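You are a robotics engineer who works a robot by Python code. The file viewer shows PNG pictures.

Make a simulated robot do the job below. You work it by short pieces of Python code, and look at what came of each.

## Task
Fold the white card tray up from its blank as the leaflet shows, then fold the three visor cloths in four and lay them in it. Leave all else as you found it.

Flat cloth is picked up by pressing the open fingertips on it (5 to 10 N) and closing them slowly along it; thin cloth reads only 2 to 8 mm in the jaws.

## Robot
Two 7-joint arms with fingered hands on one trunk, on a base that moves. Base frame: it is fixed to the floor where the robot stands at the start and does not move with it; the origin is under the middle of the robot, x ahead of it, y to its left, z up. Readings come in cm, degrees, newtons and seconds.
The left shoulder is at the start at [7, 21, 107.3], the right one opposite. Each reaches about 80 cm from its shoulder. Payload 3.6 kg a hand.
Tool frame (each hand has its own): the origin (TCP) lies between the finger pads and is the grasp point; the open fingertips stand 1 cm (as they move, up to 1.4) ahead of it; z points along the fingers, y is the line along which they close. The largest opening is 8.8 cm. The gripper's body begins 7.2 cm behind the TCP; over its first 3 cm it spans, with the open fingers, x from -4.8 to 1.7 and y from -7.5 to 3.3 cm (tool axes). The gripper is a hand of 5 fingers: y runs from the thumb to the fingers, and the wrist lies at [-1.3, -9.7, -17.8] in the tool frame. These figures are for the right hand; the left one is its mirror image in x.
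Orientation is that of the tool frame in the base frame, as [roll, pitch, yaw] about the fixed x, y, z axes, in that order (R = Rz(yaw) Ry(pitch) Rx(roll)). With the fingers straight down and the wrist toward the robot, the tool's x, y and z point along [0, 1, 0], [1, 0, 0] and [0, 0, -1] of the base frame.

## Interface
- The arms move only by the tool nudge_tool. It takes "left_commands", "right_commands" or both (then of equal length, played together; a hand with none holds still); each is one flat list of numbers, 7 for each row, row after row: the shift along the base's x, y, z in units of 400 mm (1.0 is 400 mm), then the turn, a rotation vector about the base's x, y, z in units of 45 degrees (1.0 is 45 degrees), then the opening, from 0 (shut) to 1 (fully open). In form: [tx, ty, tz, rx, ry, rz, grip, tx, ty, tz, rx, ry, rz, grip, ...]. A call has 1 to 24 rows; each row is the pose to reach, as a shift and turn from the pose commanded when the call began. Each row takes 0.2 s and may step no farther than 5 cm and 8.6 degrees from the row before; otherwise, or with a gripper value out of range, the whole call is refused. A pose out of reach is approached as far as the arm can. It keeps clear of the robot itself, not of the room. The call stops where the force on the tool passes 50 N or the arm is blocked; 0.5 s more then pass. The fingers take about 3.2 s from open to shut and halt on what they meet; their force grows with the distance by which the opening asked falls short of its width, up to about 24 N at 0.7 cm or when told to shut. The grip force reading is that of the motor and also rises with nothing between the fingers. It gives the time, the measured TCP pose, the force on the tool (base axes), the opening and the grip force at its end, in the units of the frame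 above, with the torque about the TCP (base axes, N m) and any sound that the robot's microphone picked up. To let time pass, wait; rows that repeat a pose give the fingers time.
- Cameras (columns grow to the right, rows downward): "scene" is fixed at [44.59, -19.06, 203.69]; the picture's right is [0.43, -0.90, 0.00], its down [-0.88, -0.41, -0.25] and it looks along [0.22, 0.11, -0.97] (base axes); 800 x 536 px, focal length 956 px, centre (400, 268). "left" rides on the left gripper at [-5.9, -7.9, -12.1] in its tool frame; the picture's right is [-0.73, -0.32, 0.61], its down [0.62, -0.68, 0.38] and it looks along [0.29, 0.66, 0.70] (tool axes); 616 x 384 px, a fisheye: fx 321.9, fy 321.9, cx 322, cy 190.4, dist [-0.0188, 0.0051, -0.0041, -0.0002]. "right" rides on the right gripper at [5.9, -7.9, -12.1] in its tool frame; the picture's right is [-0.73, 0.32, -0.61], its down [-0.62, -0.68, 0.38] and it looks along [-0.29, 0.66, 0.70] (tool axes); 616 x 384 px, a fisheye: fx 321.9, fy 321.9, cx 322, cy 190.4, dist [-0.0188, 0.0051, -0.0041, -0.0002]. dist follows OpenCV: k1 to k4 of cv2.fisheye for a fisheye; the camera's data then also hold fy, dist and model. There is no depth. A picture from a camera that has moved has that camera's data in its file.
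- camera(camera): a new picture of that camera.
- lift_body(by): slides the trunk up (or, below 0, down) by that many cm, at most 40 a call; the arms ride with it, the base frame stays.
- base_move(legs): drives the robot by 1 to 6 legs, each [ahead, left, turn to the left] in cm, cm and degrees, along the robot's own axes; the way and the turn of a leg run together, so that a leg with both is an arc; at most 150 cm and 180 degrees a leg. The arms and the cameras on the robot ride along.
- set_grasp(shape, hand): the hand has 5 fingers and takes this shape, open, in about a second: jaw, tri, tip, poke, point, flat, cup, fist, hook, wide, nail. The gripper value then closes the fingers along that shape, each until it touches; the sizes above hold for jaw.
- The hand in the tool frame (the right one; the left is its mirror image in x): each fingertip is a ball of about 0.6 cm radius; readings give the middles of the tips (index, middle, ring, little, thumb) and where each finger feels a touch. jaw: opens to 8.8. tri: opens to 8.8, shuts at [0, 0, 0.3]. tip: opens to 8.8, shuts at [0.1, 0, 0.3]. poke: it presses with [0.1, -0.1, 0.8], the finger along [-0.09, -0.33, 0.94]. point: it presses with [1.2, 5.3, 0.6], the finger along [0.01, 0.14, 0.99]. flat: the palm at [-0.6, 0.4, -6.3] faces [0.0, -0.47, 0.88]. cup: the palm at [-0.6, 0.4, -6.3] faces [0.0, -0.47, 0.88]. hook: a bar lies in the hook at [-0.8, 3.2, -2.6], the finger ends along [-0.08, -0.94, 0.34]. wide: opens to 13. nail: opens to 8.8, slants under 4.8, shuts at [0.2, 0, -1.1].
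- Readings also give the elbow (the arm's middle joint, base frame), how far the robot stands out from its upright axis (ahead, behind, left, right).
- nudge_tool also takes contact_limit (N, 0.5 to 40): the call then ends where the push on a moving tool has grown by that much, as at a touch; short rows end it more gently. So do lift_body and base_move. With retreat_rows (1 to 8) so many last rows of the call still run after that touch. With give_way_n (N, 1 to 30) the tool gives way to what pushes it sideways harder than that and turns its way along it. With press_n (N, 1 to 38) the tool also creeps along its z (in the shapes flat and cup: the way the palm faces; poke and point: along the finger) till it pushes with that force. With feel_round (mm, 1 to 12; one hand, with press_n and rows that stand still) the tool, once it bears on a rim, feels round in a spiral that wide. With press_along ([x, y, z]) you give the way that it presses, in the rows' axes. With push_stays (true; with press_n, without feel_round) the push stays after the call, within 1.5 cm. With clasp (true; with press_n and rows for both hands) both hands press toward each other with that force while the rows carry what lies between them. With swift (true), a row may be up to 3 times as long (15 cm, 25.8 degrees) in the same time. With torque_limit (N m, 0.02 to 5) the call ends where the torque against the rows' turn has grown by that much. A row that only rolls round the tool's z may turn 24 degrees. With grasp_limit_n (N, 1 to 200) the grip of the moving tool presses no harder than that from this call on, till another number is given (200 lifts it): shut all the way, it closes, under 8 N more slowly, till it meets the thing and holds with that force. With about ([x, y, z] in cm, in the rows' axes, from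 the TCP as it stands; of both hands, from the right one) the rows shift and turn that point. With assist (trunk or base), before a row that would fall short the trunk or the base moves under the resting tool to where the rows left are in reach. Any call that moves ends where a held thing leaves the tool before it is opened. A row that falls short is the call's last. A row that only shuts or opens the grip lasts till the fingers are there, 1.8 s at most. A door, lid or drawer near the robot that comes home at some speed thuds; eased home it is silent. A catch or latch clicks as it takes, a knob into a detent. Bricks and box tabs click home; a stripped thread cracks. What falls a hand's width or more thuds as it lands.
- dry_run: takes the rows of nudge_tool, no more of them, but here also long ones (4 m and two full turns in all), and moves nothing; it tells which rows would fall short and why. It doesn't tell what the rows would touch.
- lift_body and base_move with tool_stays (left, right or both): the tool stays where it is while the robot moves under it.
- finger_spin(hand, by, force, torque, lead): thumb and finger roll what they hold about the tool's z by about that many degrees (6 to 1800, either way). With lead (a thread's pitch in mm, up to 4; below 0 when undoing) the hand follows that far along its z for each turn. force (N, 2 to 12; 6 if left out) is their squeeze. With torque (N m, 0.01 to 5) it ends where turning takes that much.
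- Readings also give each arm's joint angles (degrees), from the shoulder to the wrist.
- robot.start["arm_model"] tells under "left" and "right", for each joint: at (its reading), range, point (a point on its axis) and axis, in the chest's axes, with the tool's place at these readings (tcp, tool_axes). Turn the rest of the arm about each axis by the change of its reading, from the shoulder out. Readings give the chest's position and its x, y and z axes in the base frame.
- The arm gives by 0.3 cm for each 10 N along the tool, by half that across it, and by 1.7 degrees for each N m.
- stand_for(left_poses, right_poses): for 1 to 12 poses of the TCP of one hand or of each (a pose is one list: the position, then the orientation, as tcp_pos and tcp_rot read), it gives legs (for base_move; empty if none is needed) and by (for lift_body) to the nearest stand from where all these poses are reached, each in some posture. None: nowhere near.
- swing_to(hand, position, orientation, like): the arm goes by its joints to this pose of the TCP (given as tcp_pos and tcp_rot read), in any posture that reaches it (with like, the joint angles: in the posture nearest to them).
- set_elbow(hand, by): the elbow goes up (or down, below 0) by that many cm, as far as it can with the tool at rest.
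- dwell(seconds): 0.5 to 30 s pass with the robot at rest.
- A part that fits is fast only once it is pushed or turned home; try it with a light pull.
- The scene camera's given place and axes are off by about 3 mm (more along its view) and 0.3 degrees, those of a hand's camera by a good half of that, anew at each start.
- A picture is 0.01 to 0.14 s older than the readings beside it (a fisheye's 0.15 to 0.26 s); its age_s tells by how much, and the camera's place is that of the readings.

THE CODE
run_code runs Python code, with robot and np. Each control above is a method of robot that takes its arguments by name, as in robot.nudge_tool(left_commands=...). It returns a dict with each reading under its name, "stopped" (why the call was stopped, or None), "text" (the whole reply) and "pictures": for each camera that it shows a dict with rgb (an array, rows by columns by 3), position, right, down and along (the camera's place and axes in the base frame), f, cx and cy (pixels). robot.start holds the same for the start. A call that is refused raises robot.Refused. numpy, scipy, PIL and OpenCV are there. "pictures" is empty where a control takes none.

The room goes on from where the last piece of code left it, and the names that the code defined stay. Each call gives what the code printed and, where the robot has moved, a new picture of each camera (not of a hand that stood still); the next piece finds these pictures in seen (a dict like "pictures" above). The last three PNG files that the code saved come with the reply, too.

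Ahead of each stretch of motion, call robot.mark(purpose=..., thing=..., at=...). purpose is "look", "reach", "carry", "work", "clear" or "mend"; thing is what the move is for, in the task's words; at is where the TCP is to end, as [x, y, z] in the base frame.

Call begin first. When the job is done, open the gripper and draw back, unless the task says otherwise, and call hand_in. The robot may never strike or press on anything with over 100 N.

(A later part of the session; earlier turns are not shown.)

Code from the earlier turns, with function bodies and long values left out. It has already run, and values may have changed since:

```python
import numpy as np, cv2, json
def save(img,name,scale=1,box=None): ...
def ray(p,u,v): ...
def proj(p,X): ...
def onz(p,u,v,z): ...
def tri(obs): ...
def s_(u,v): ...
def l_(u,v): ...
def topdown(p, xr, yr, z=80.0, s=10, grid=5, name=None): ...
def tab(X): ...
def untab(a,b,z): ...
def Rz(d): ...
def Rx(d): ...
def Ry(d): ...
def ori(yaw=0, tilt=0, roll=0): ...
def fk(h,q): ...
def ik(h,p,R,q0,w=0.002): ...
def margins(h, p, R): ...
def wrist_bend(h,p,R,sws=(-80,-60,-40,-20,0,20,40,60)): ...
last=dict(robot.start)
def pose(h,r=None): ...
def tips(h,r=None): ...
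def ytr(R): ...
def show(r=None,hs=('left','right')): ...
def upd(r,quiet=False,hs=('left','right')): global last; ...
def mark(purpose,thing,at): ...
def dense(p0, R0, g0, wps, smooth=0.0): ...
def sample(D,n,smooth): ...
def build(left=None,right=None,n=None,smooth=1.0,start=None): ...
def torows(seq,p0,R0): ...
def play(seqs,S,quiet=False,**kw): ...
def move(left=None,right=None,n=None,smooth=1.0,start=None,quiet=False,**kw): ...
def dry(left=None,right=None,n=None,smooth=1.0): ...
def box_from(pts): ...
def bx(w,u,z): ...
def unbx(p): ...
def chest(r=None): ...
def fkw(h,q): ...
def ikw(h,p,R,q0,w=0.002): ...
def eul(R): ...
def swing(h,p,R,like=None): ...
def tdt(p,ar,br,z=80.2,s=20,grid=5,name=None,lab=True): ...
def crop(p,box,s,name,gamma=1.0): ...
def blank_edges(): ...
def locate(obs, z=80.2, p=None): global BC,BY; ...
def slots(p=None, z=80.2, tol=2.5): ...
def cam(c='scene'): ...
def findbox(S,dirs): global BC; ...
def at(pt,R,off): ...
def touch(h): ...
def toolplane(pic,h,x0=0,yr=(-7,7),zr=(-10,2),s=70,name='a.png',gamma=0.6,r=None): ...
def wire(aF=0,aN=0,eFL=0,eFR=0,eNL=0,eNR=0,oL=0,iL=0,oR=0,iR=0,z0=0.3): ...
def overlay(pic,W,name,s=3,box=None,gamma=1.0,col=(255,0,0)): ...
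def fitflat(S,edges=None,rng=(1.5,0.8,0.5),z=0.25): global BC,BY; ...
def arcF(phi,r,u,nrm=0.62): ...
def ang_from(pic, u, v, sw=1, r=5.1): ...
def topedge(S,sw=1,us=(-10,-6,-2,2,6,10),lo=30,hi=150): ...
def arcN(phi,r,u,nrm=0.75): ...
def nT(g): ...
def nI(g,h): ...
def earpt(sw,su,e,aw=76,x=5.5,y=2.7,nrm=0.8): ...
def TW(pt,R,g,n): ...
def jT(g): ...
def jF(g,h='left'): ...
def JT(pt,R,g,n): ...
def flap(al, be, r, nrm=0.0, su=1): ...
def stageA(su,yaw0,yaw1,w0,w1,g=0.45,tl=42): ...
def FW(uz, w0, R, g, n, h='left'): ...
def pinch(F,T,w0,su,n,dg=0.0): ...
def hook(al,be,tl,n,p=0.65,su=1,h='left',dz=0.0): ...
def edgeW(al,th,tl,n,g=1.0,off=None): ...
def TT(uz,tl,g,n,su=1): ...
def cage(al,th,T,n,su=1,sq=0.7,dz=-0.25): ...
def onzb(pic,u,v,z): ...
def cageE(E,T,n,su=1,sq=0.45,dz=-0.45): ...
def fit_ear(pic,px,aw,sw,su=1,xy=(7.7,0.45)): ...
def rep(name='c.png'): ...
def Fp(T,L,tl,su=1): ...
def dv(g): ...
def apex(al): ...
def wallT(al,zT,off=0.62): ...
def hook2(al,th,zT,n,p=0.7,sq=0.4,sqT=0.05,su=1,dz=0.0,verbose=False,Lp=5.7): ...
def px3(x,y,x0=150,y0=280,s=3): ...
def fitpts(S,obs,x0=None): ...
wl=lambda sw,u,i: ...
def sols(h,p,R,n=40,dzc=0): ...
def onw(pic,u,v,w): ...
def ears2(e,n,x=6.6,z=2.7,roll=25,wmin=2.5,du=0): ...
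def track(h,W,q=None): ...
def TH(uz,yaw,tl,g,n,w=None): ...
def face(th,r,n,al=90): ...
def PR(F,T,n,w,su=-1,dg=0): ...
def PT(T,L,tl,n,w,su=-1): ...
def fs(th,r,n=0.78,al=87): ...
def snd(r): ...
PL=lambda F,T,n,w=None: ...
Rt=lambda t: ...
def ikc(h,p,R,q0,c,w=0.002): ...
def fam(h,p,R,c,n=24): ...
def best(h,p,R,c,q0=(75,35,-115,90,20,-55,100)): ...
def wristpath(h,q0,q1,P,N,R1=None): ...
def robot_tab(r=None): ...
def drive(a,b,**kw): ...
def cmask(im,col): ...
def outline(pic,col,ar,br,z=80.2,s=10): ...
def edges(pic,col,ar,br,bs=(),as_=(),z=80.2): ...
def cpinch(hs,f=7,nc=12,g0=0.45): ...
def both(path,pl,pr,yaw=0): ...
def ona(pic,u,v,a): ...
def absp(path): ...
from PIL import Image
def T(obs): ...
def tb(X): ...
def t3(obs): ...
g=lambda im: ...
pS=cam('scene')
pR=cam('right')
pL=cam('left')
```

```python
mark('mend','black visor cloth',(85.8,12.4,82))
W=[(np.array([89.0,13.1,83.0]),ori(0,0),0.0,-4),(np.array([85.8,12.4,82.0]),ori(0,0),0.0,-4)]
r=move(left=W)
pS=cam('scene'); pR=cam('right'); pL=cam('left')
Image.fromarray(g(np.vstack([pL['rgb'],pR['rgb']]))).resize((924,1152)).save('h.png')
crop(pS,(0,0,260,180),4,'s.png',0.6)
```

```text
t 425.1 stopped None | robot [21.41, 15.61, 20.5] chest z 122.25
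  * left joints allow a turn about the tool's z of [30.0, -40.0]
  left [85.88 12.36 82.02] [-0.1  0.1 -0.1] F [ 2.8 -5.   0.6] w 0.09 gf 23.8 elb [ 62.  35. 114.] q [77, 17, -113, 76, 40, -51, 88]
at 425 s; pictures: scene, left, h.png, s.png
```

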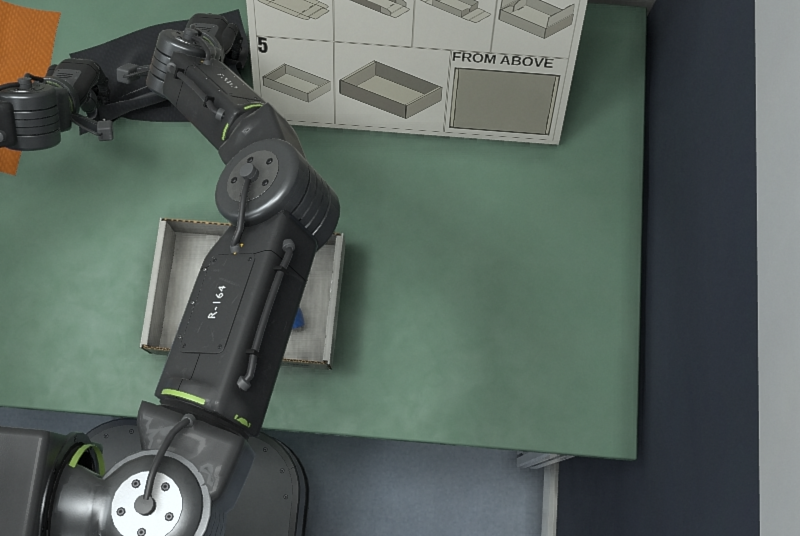

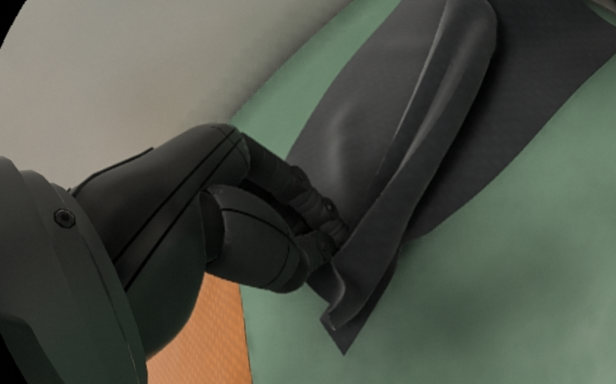

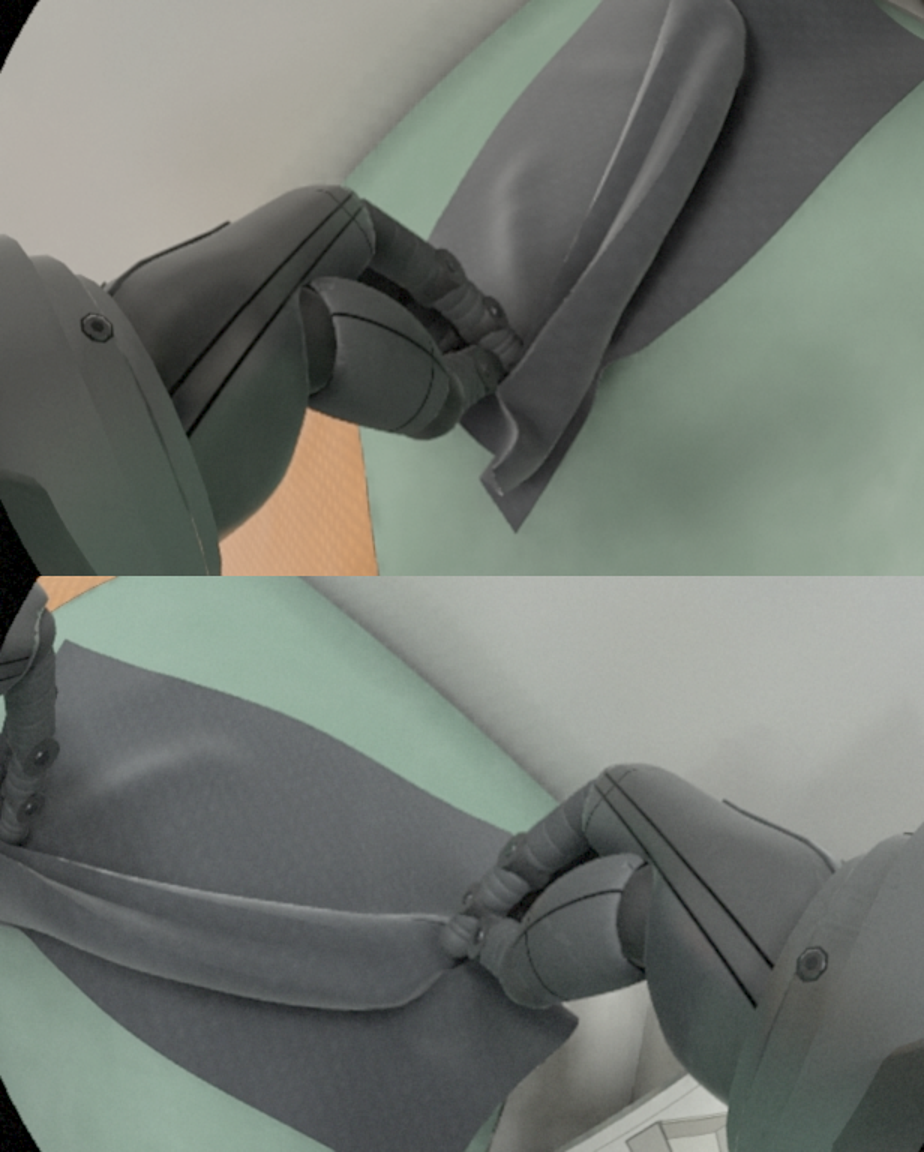

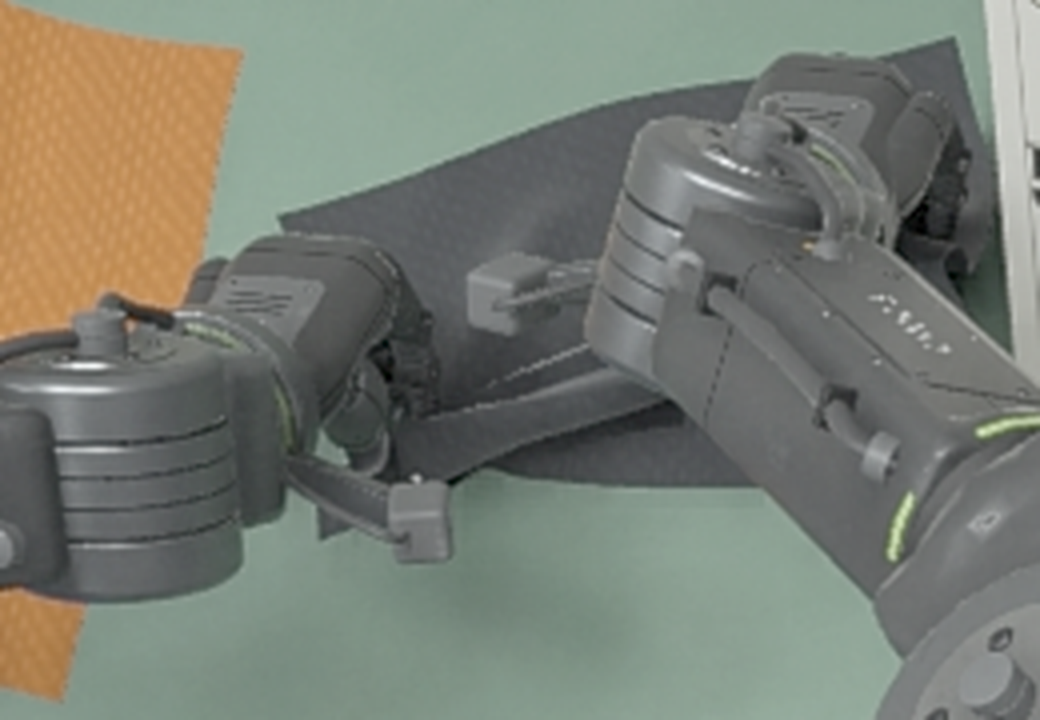

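```python
mark('work','black visor cloth',(85,-1,94))
WL=[(np.array([86.6,13.0,87.0]),ori(0,0),0.0,-5),(np.array([85.0,15.1,93.2]),ori(0,0),0.0,-6)]
WR=[(np.array([90.8,-2.7,88.6]),ori(0,0),0.0,-5),(np.array([85.5,-1.1,94.0]),ori(0,0),0.0,-6)]
d=dry(left=WL,right=WR)
if d['text'].startswith('every'):
    r=move(left=WL,right=WR)
    pS=cam('scene'); pR=cam('right'); pL=cam('left')
    Image.fromarray(g(np.vstack([pL['rgb'],pR['rgb']]))).resize((924,1152)).save('h.png')
    crop(pS,(0,0,260,180),4,'s.png',0.6)
```

```text
11 rows: every row is in reach
left fingertips at the last pose, as now bent (base frame): [[74.9, 43.8, 92.8], [74.6, 45.3, 92.7], [73.4, 46.3, 93.1], [73.1, 47.6, 94.1], [74.4, 44.5, 93.3]]
right fingertips at the last pose, as now bent (base frame): [[80.4, 29.4, 94.0], [81.7, 28.3, 93.9], [81.6, 26.8, 94.0], [82.2, 25.8, 95.1], [81.2, 29.0, 94.4]]
t 427.7 stopped None | robot [21.41, 15.61, 20.5] chest z 122.32
  * left joints allow a turn about the tool's z of [40.0, -40.0]
  * right joints allow a turn about the tool's z of [80.0, -30.0]
  left [84.88 15.21 93.15] [ 0.4 -0.3  0.1] F [-0.2 -2.  -0.9] w 0.09 gf 23.7 elb [ 61.  40. 122.] q [90, 28, -111, 93, 50, -59, 84]
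  right [85.58 -1.23 94.09] [-0.1  0.1  0. ] F [-0.9  1.7  0.4] w 0.22 gf 24.1 elb [ 61. -25. 124.] q [96, 26, -117, 92, 53, -55, 86]
at 429 s; pictures: scene, right, left, h.png, s.png
```

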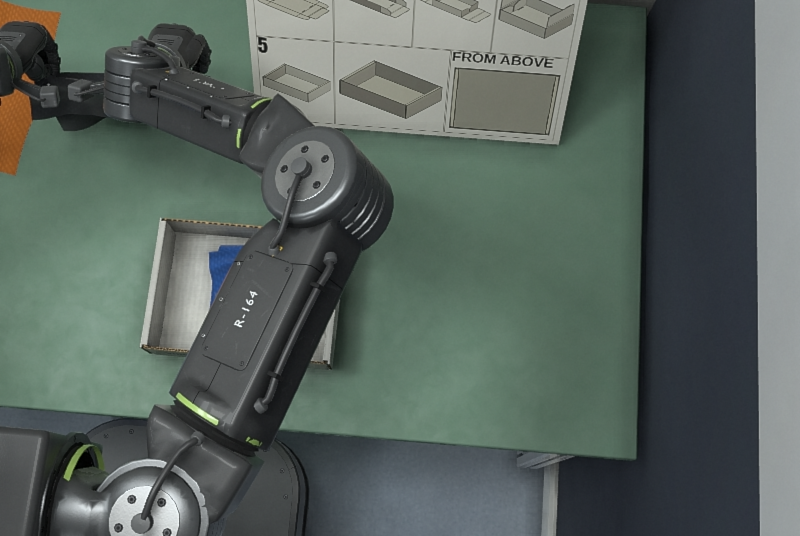

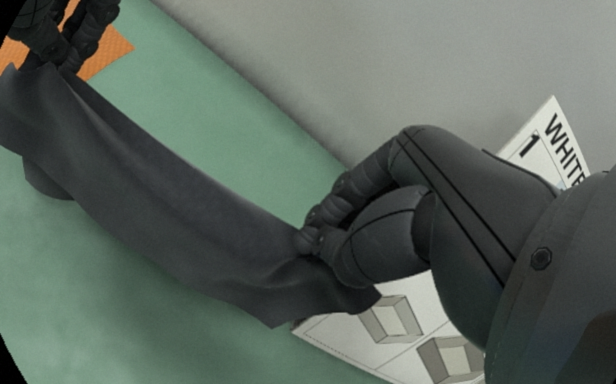

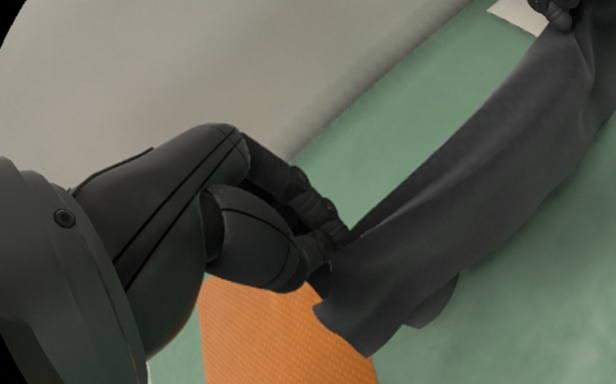

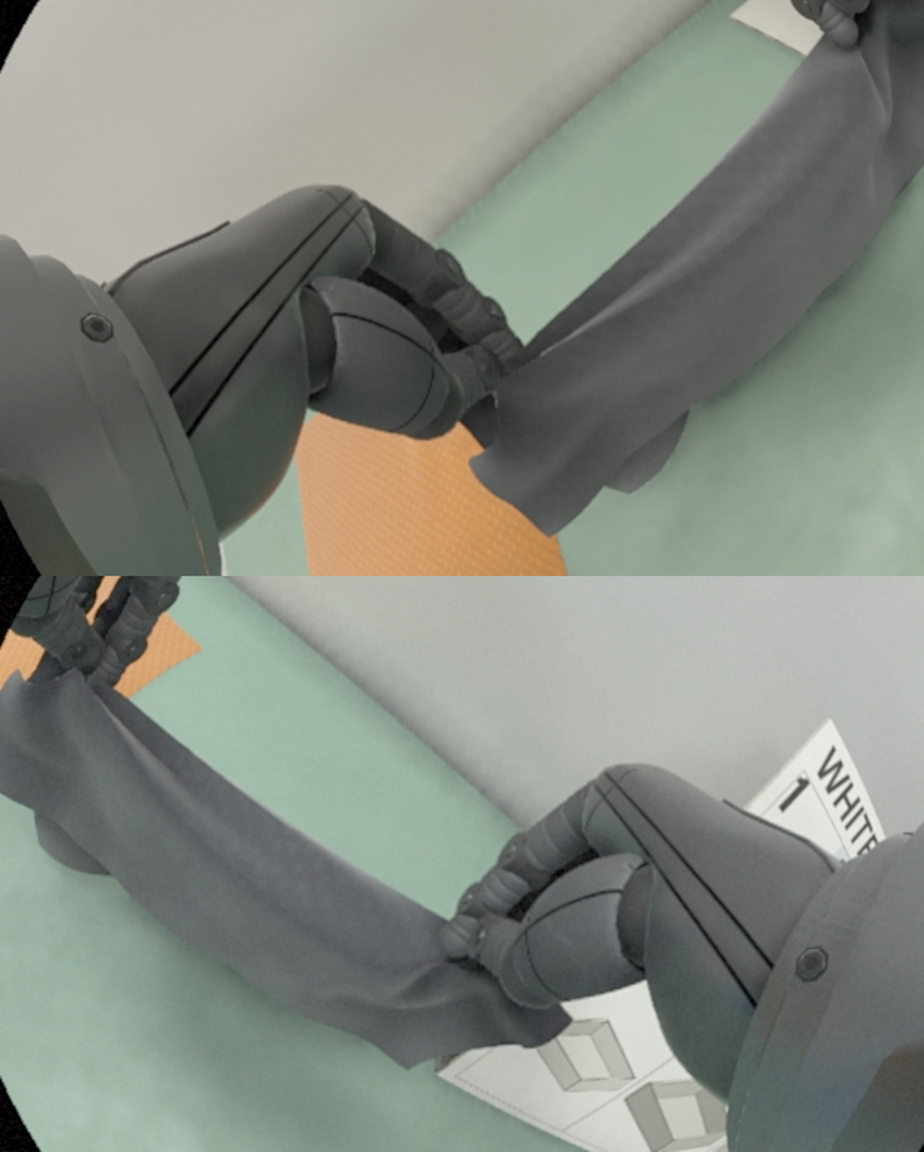

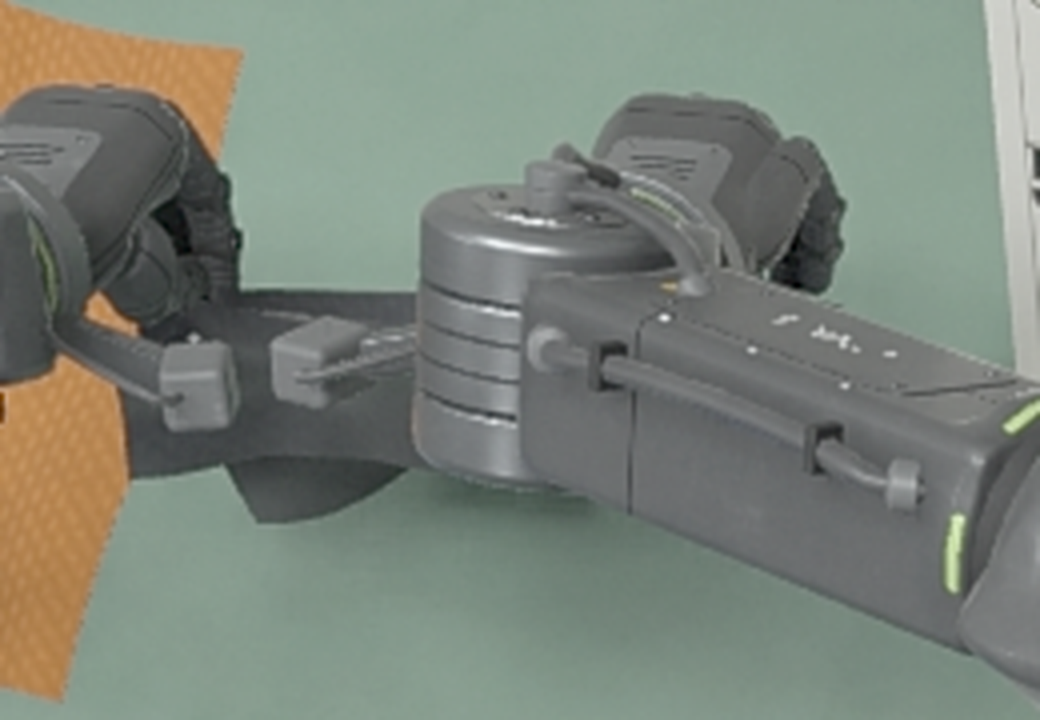

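```python
print('near-left',t3([(pL,367,357),(pS,132/4,480/4)]))
print('far-left',t3([(pL,420,328),(pS,259/4,522/4)]))
print('bulge',t3([(pL,313,307),(pR,13,63)]))
for z in (82,83,84,85,86): print(z,'near-right',np.round(tab(onz(pR,272,328,z)),1))
crop(pL,(260,180,480,384),5,'l.png',0.5)
crop(pR,(200,200,420,360),5,'r.png',0.5)
```

```text
near-left (array([80.51, 18.33, 87.93]), [0.16, 0.16])
far-left (array([82.06, 16.94, 80.59]), [0.15, 0.15])
bulge (array([83.95, 18.81, 90.92]), [0.07, 0.07])
82 near-right [84.8 -6.7 82. ]
83 near-right [84.5 -6.2 83. ]
84 near-right [84.2 -5.8 84. ]
85 near-right [83.9 -5.3 85. ]
86 near-right [83.6 -4.8 86. ]
at 429 s; pictures: l.png, r.png
```

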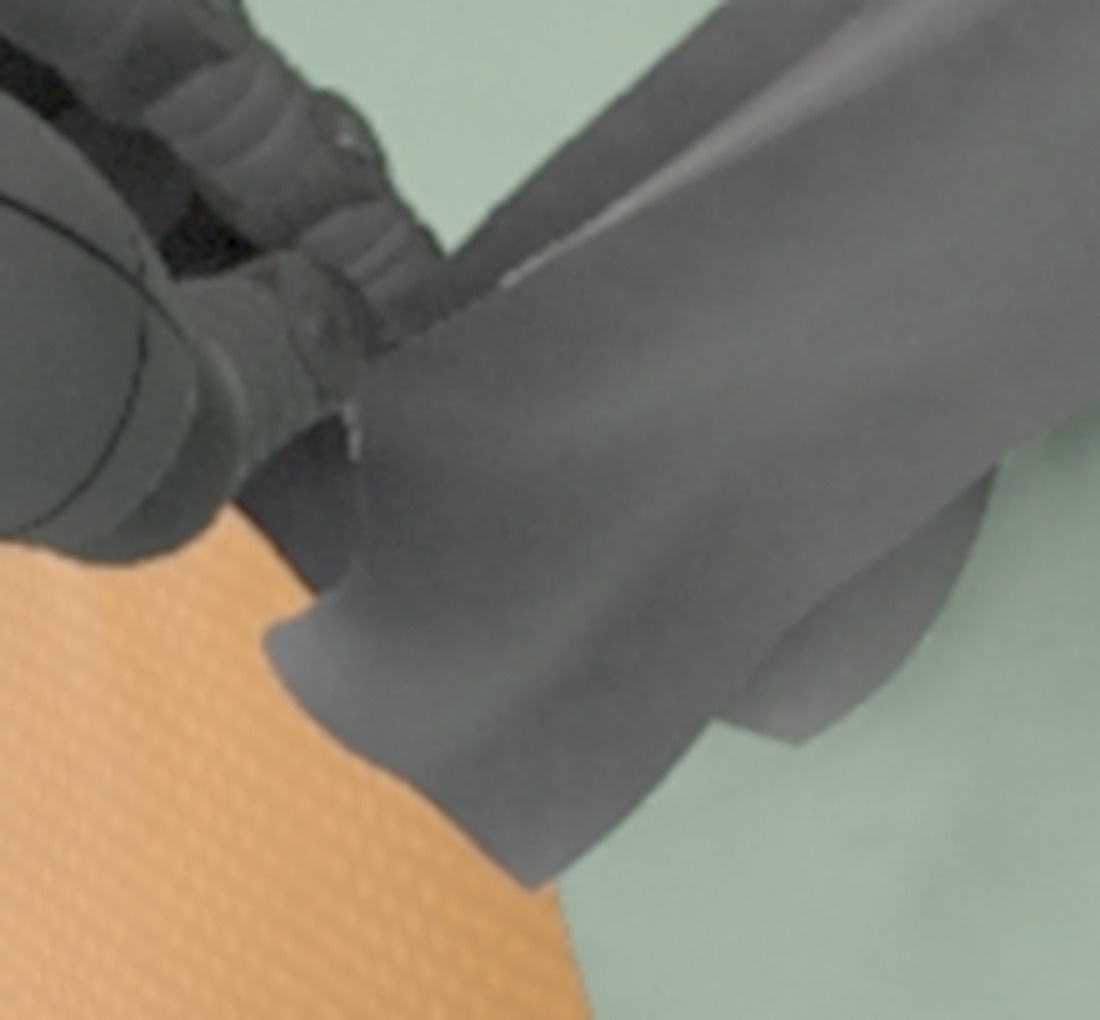

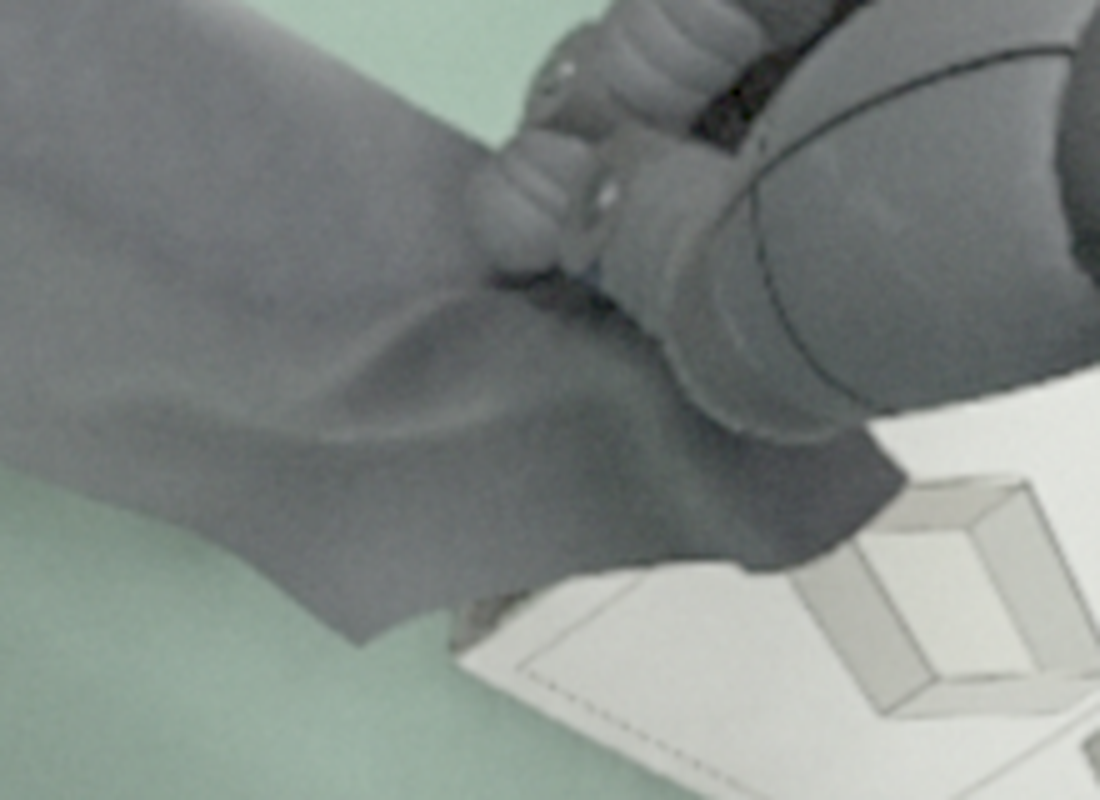

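```python
crop(pR,(0,30,160,230),5,'r.png',0.5)
for z in (80,81,82,83,84,85,86,87,88,89,90):
    X=onz(pL,420,328,z); Y=onz(pL,367,357,z)
    print(z,'far',np.round(tab(X),1),np.round(proj(pR,X)),np.round(proj(pS,X),1),'| near',np.round(tab(Y),1),np.round(proj(pR,Y)),np.round(proj(pS,Y),1))
print(np.round(tips('left'),2).tolist())
```

```text
80 far [82.1 17.3 80. ] [ 26. 179.] [ 62.9 132. ] | near [82.2 22.7 80. ] [ -6. 139.] [ 24.  128.6]
81 far [81.9 17.  81. ] [ 25. 178.] [ 62.4 130.7] | near [82.  22.2 81. ] [ -7. 138.] [ 24.8 127.4]
82 far [81.7 16.6 82. ] [ 23. 177.] [ 62.  129.4] | near [81.8 21.7 82. ] [ -8. 137.] [ 25.6 126.2]
83 far [81.5 16.3 83. ] [ 22. 176.] [ 61.5 128.1] | near [81.6 21.1 83. ] [ -9. 136.] [ 26.5 125. ]
84 far [81.3 16.  84. ] [ 20. 174.] [ 61.  126.7] | near [81.4 20.6 84. ] [-10. 135.] [ 27.3 123.8]
85 far [81.1 15.7 85. ] [ 18. 173.] [ 60.6 125.4] | near [81.2 20.1 85. ] [-12. 133.] [ 28.1 122.5]
86 far [80.9 15.4 86. ] [ 16. 171.] [ 60.1 124. ] | near [81.  19.5 86. ] [-13. 132.] [ 29.  121.3]
87 far [80.7 15.1 87. ] [ 14. 169.] [ 59.6 122.6] | near [80.8 19.  87. ] [-15. 131.] [ 29.9 120. ]
88 far [80.5 14.7 88. ] [ 11. 167.] [ 59.1 121.1] | near [80.6 18.5 88. ] [-17. 129.] [ 30.8 118.6]
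89 far [80.3 14.4 89. ] [  9. 165.] [ 58.6 119.7] | near [80.4 17.9 89. ] [-19. 127.] [ 31.7 117.3]
90 far [80.1 14.1 90. ] [  6. 163.] [ 58.  118.2] | near [80.2 17.4 90. ] [-21. 125.] [ 32.6 116. ]
[[85.54, 14.64, 92.79], [85.72, 16.07, 92.79], [84.93, 17.51, 93.16], [85.15, 18.82, 94.17], [85.36, 15.42, 93.3]]
at 429 s; pictures: r.png
```

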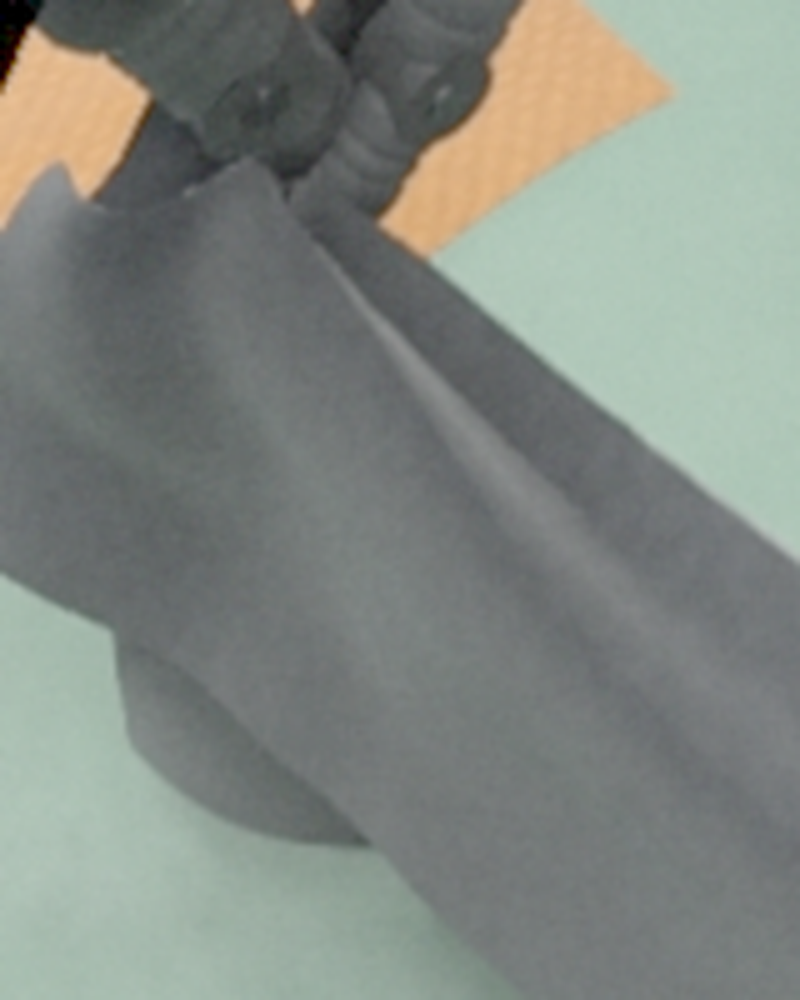

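```python
def LR(path):
    # rows: (aL,hL,aR,hR,tilt,g,n) heights over the table; b kept so that the pinches stay 16.4 apart
    WL=[];WR=[]
    for aL,hL,aR,hR,t,gg,n in path:
        db=np.sqrt(16.45**2-(aL-aR)**2-(hL-hR)**2); db=max(db,16.15)
        WL.append((np.array([aL,BM+db/2,80.2+hL]),ori(0,t),gg,n)); WR.append((np.array([aR,BM-db/2,80.2+hR]),ori(0,t),gg,n))
    return dict(left=WL,right=WR)
BM=7.0
W=LR([(81,14.6,80.5,13.8,0,0,-3),(77.3,14.3,75.8,12.8,0,0,-3),(77.3,13,75.5,11.5,0,0,-3),(77.7,11.0,76.0,10.3,0,0,-4)])
d=dry(**W)
if d['text'].startswith('every'):
    mark('work','black visor cloth',(82,-1.2,82))
    r=move(**W)
    pS=cam('scene'); pR=cam('right'); pL=cam('left')
    Image.fromarray(g(np.vstack([pL['rgb'],pR['rgb']]))).resize((924,1152)).save('h.png')
    crop(pS,(0,40,260,220),4,'s.png',0.6)
```

```text
13 rows: every row is in reach
left fingertips at the last pose, as now bent (base frame): [[68.2, 41.2, 90.9], [67.9, 42.7, 90.8], [66.7, 43.8, 91.2], [66.4, 45.1, 92.2], [67.7, 41.9, 91.4]]
right fingertips at the last pose, as now bent (base frame): [[71.4, 26.1, 90.4], [72.7, 24.9, 90.3], [72.6, 23.5, 90.4], [73.2, 22.5, 91.5], [72.2, 25.7, 90.8]]
t 431.9 stopped None | robot [21.41, 15.61, 20.5] chest z 122.23
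  * left joints allow a turn about the tool's z of [50.0, -100.0]
  * right joints allow a turn about the tool's z of [40.0, -50.0]
  left [77.62 15.17 91.22] [-0.1 -0.3  0.1] F [-0.4 -2.4 -0.6] w 0.09 gf 24.3 elb [ 60.  42. 120.] q [89, 32, -113, 110, 40, -66, 95]
  right [75.97 -1.18 90.54] [-0.  -0.1  0. ] F [-0.6  2.5  0.4] w 0.22 gf 24.4 elb [ 60. -28. 122.] q [94, 31, -121, 113, 39, -64, 103]
at 432 s; pictures: scene, right, left, h.png, s.png
```

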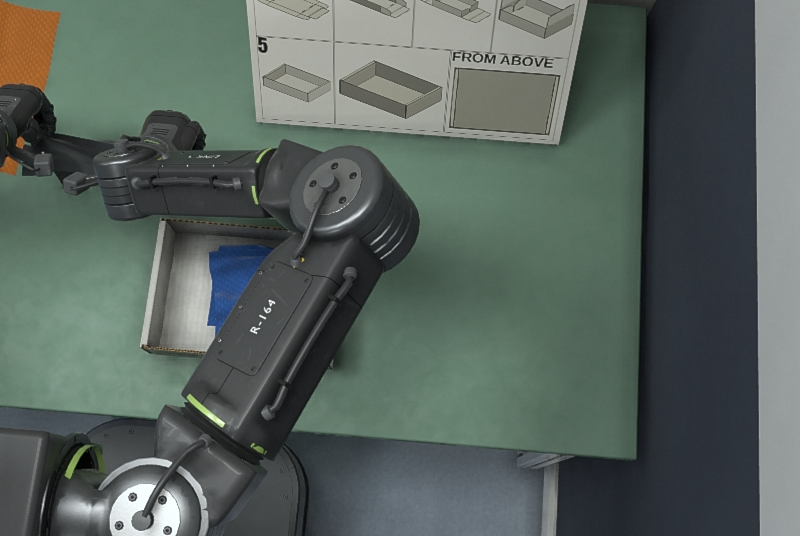

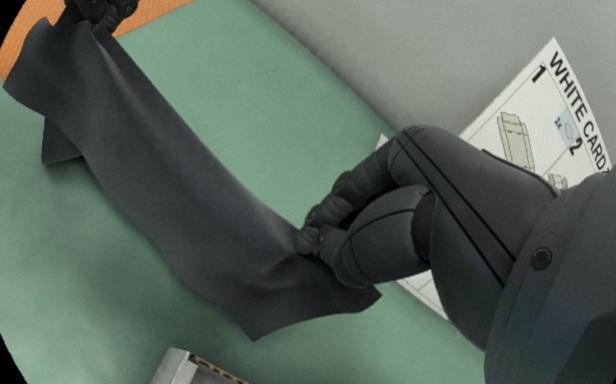

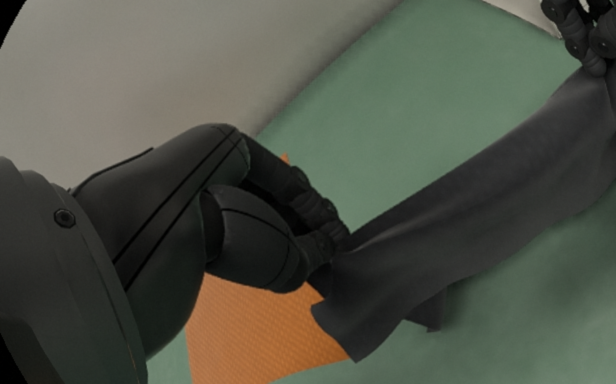

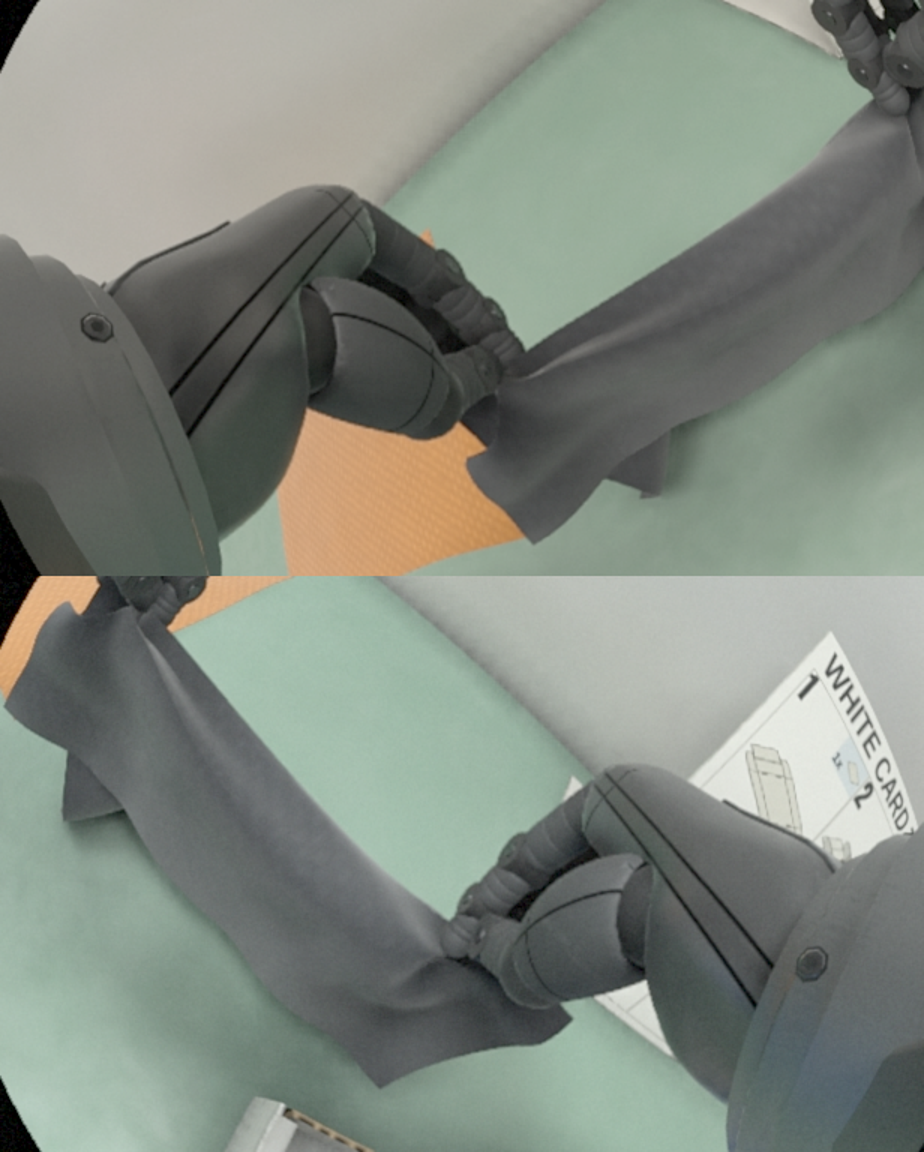

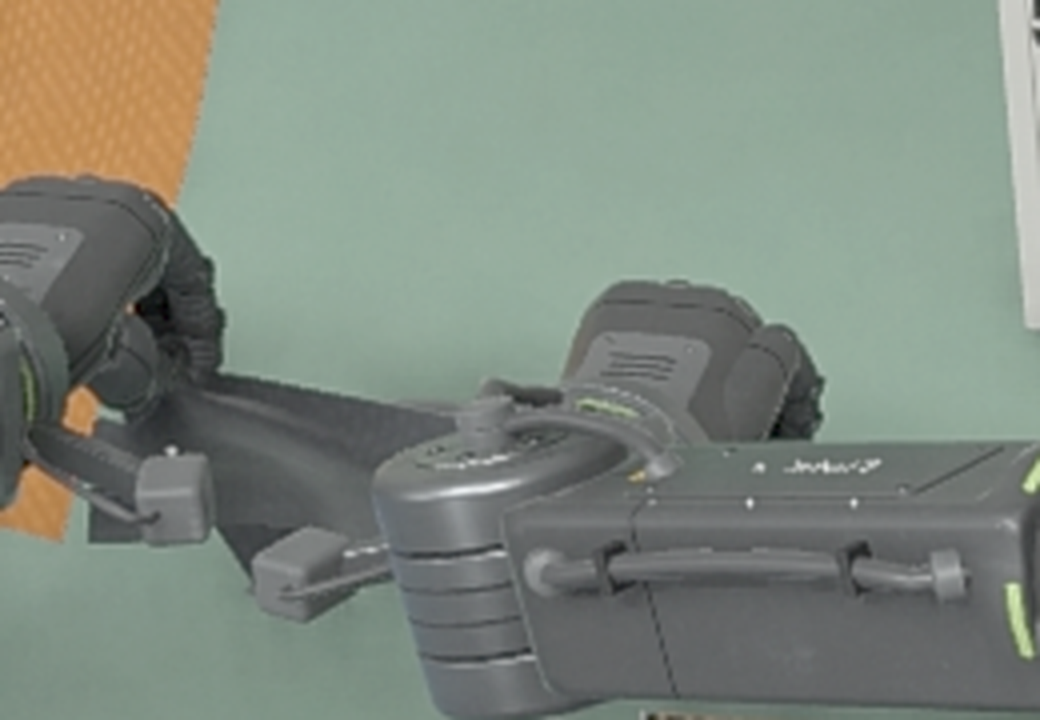

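```python
crop(pL,(340,250,500,380),7,'l.png',0.5)
crop(pR,(0,60,140,220),6,'r.png',0.5)
print('far-left',t3([(pL,428,331),(pR,43,163)]), t3([(pL,440,329),(pR,43,163)]))
print('near-left',t3([(pL,356,362),(pR,3.5,86)]))
for z in (80.2,81,82,83): print(z,'near-right',np.round(tab(onz(pR,253,341,z)),1))
```

```text
far-left (array([74.6 , 17.29, 76.31]), [0.02, 0.02]) (array([73.44, 15.08, 80.94]), [0.03, 0.03])
near-left (array([73.7 , 20.03, 84.74]), [0.08, 0.08])
80.2 near-right [72.9 -4.8 80.2]
81 near-right [72.8 -4.5 81. ]
82 near-right [72.5 -4.1 82. ]
83 near-right [72.3 -3.6 83. ]
at 432 s; pictures: l.png, r.png
```

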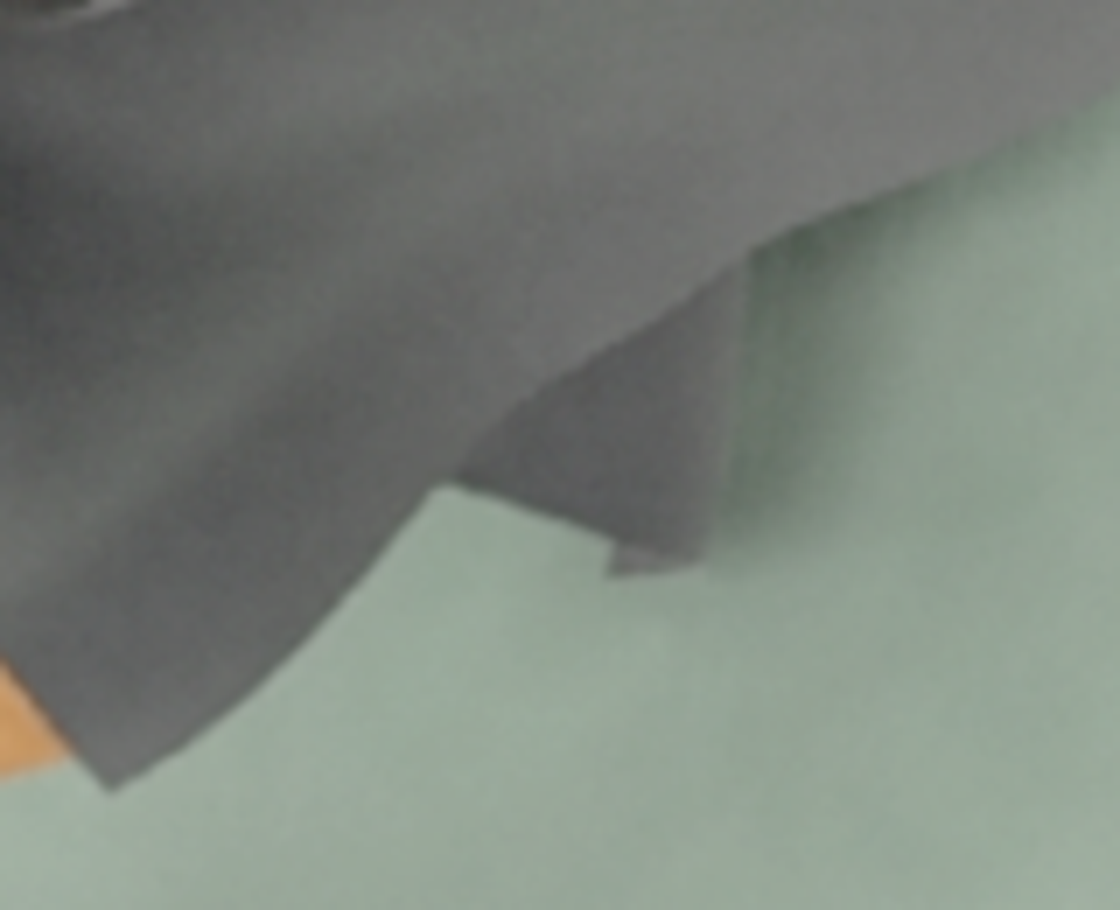

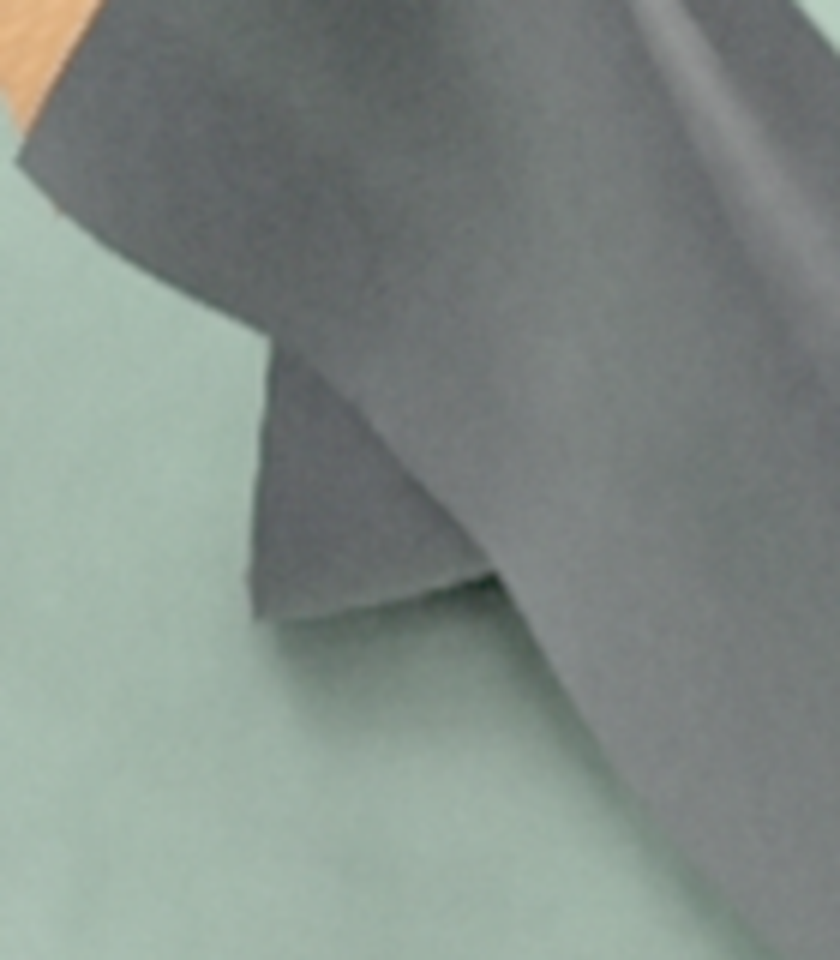

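```python
W=LR([(80.3,9.4,78.5,9.5,0,0,-3),(85,8.6,83,9.0,0,0,-5)])
d=dry(**W)
if d['text'].startswith('every'):
    r=move(**W)
    pS=cam('scene'); pR=cam('right'); pL=cam('left')
    Image.fromarray(g(np.vstack([pL['rgb'],pR['rgb']]))).resize((924,1152)).save('h.png')
    crop(pS,(0,40,260,220),4,'s.png',0.6)
```

```text
8 rows: every row is in reach
left fingertips at the last pose, as now bent (base frame): [[75.1, 43.8, 88.5], [74.8, 45.3, 88.4], [73.6, 46.4, 88.8], [73.3, 47.6, 89.8], [74.6, 44.5, 89.0]]
right fingertips at the last pose, as now bent (base frame): [[78.0, 28.6, 89.1], [79.3, 27.4, 88.9], [79.2, 26.0, 89.1], [79.8, 25.0, 90.2], [78.8, 28.2, 89.5]]
t 434.0 stopped None | robot [21.41, 15.61, 20.5] chest z 122.12
  * left joints allow a turn about the tool's z of [40.0, -80.0]
  * right joints allow a turn about the tool's z of [50.0, -40.0]
  left [85.05 15.18 88.8 ] [-0.2  0.1  0.1] F [-0.9 -2.3 -0.5] w 0.09 gf 24.3 elb [ 61.  39. 119.] q [86, 26, -112, 89, 45, -56, 86]
  right [82.96 -1.15 89.16] [-0.  -0.1  0. ] F [-1.   1.7  0.1] w 0.22 gf 24.3 elb [ 61. -25. 122.] q [92, 26, -120, 95, 45, -55, 94]
at 434 s; pictures: scene, right, left, h.png, s.png
```

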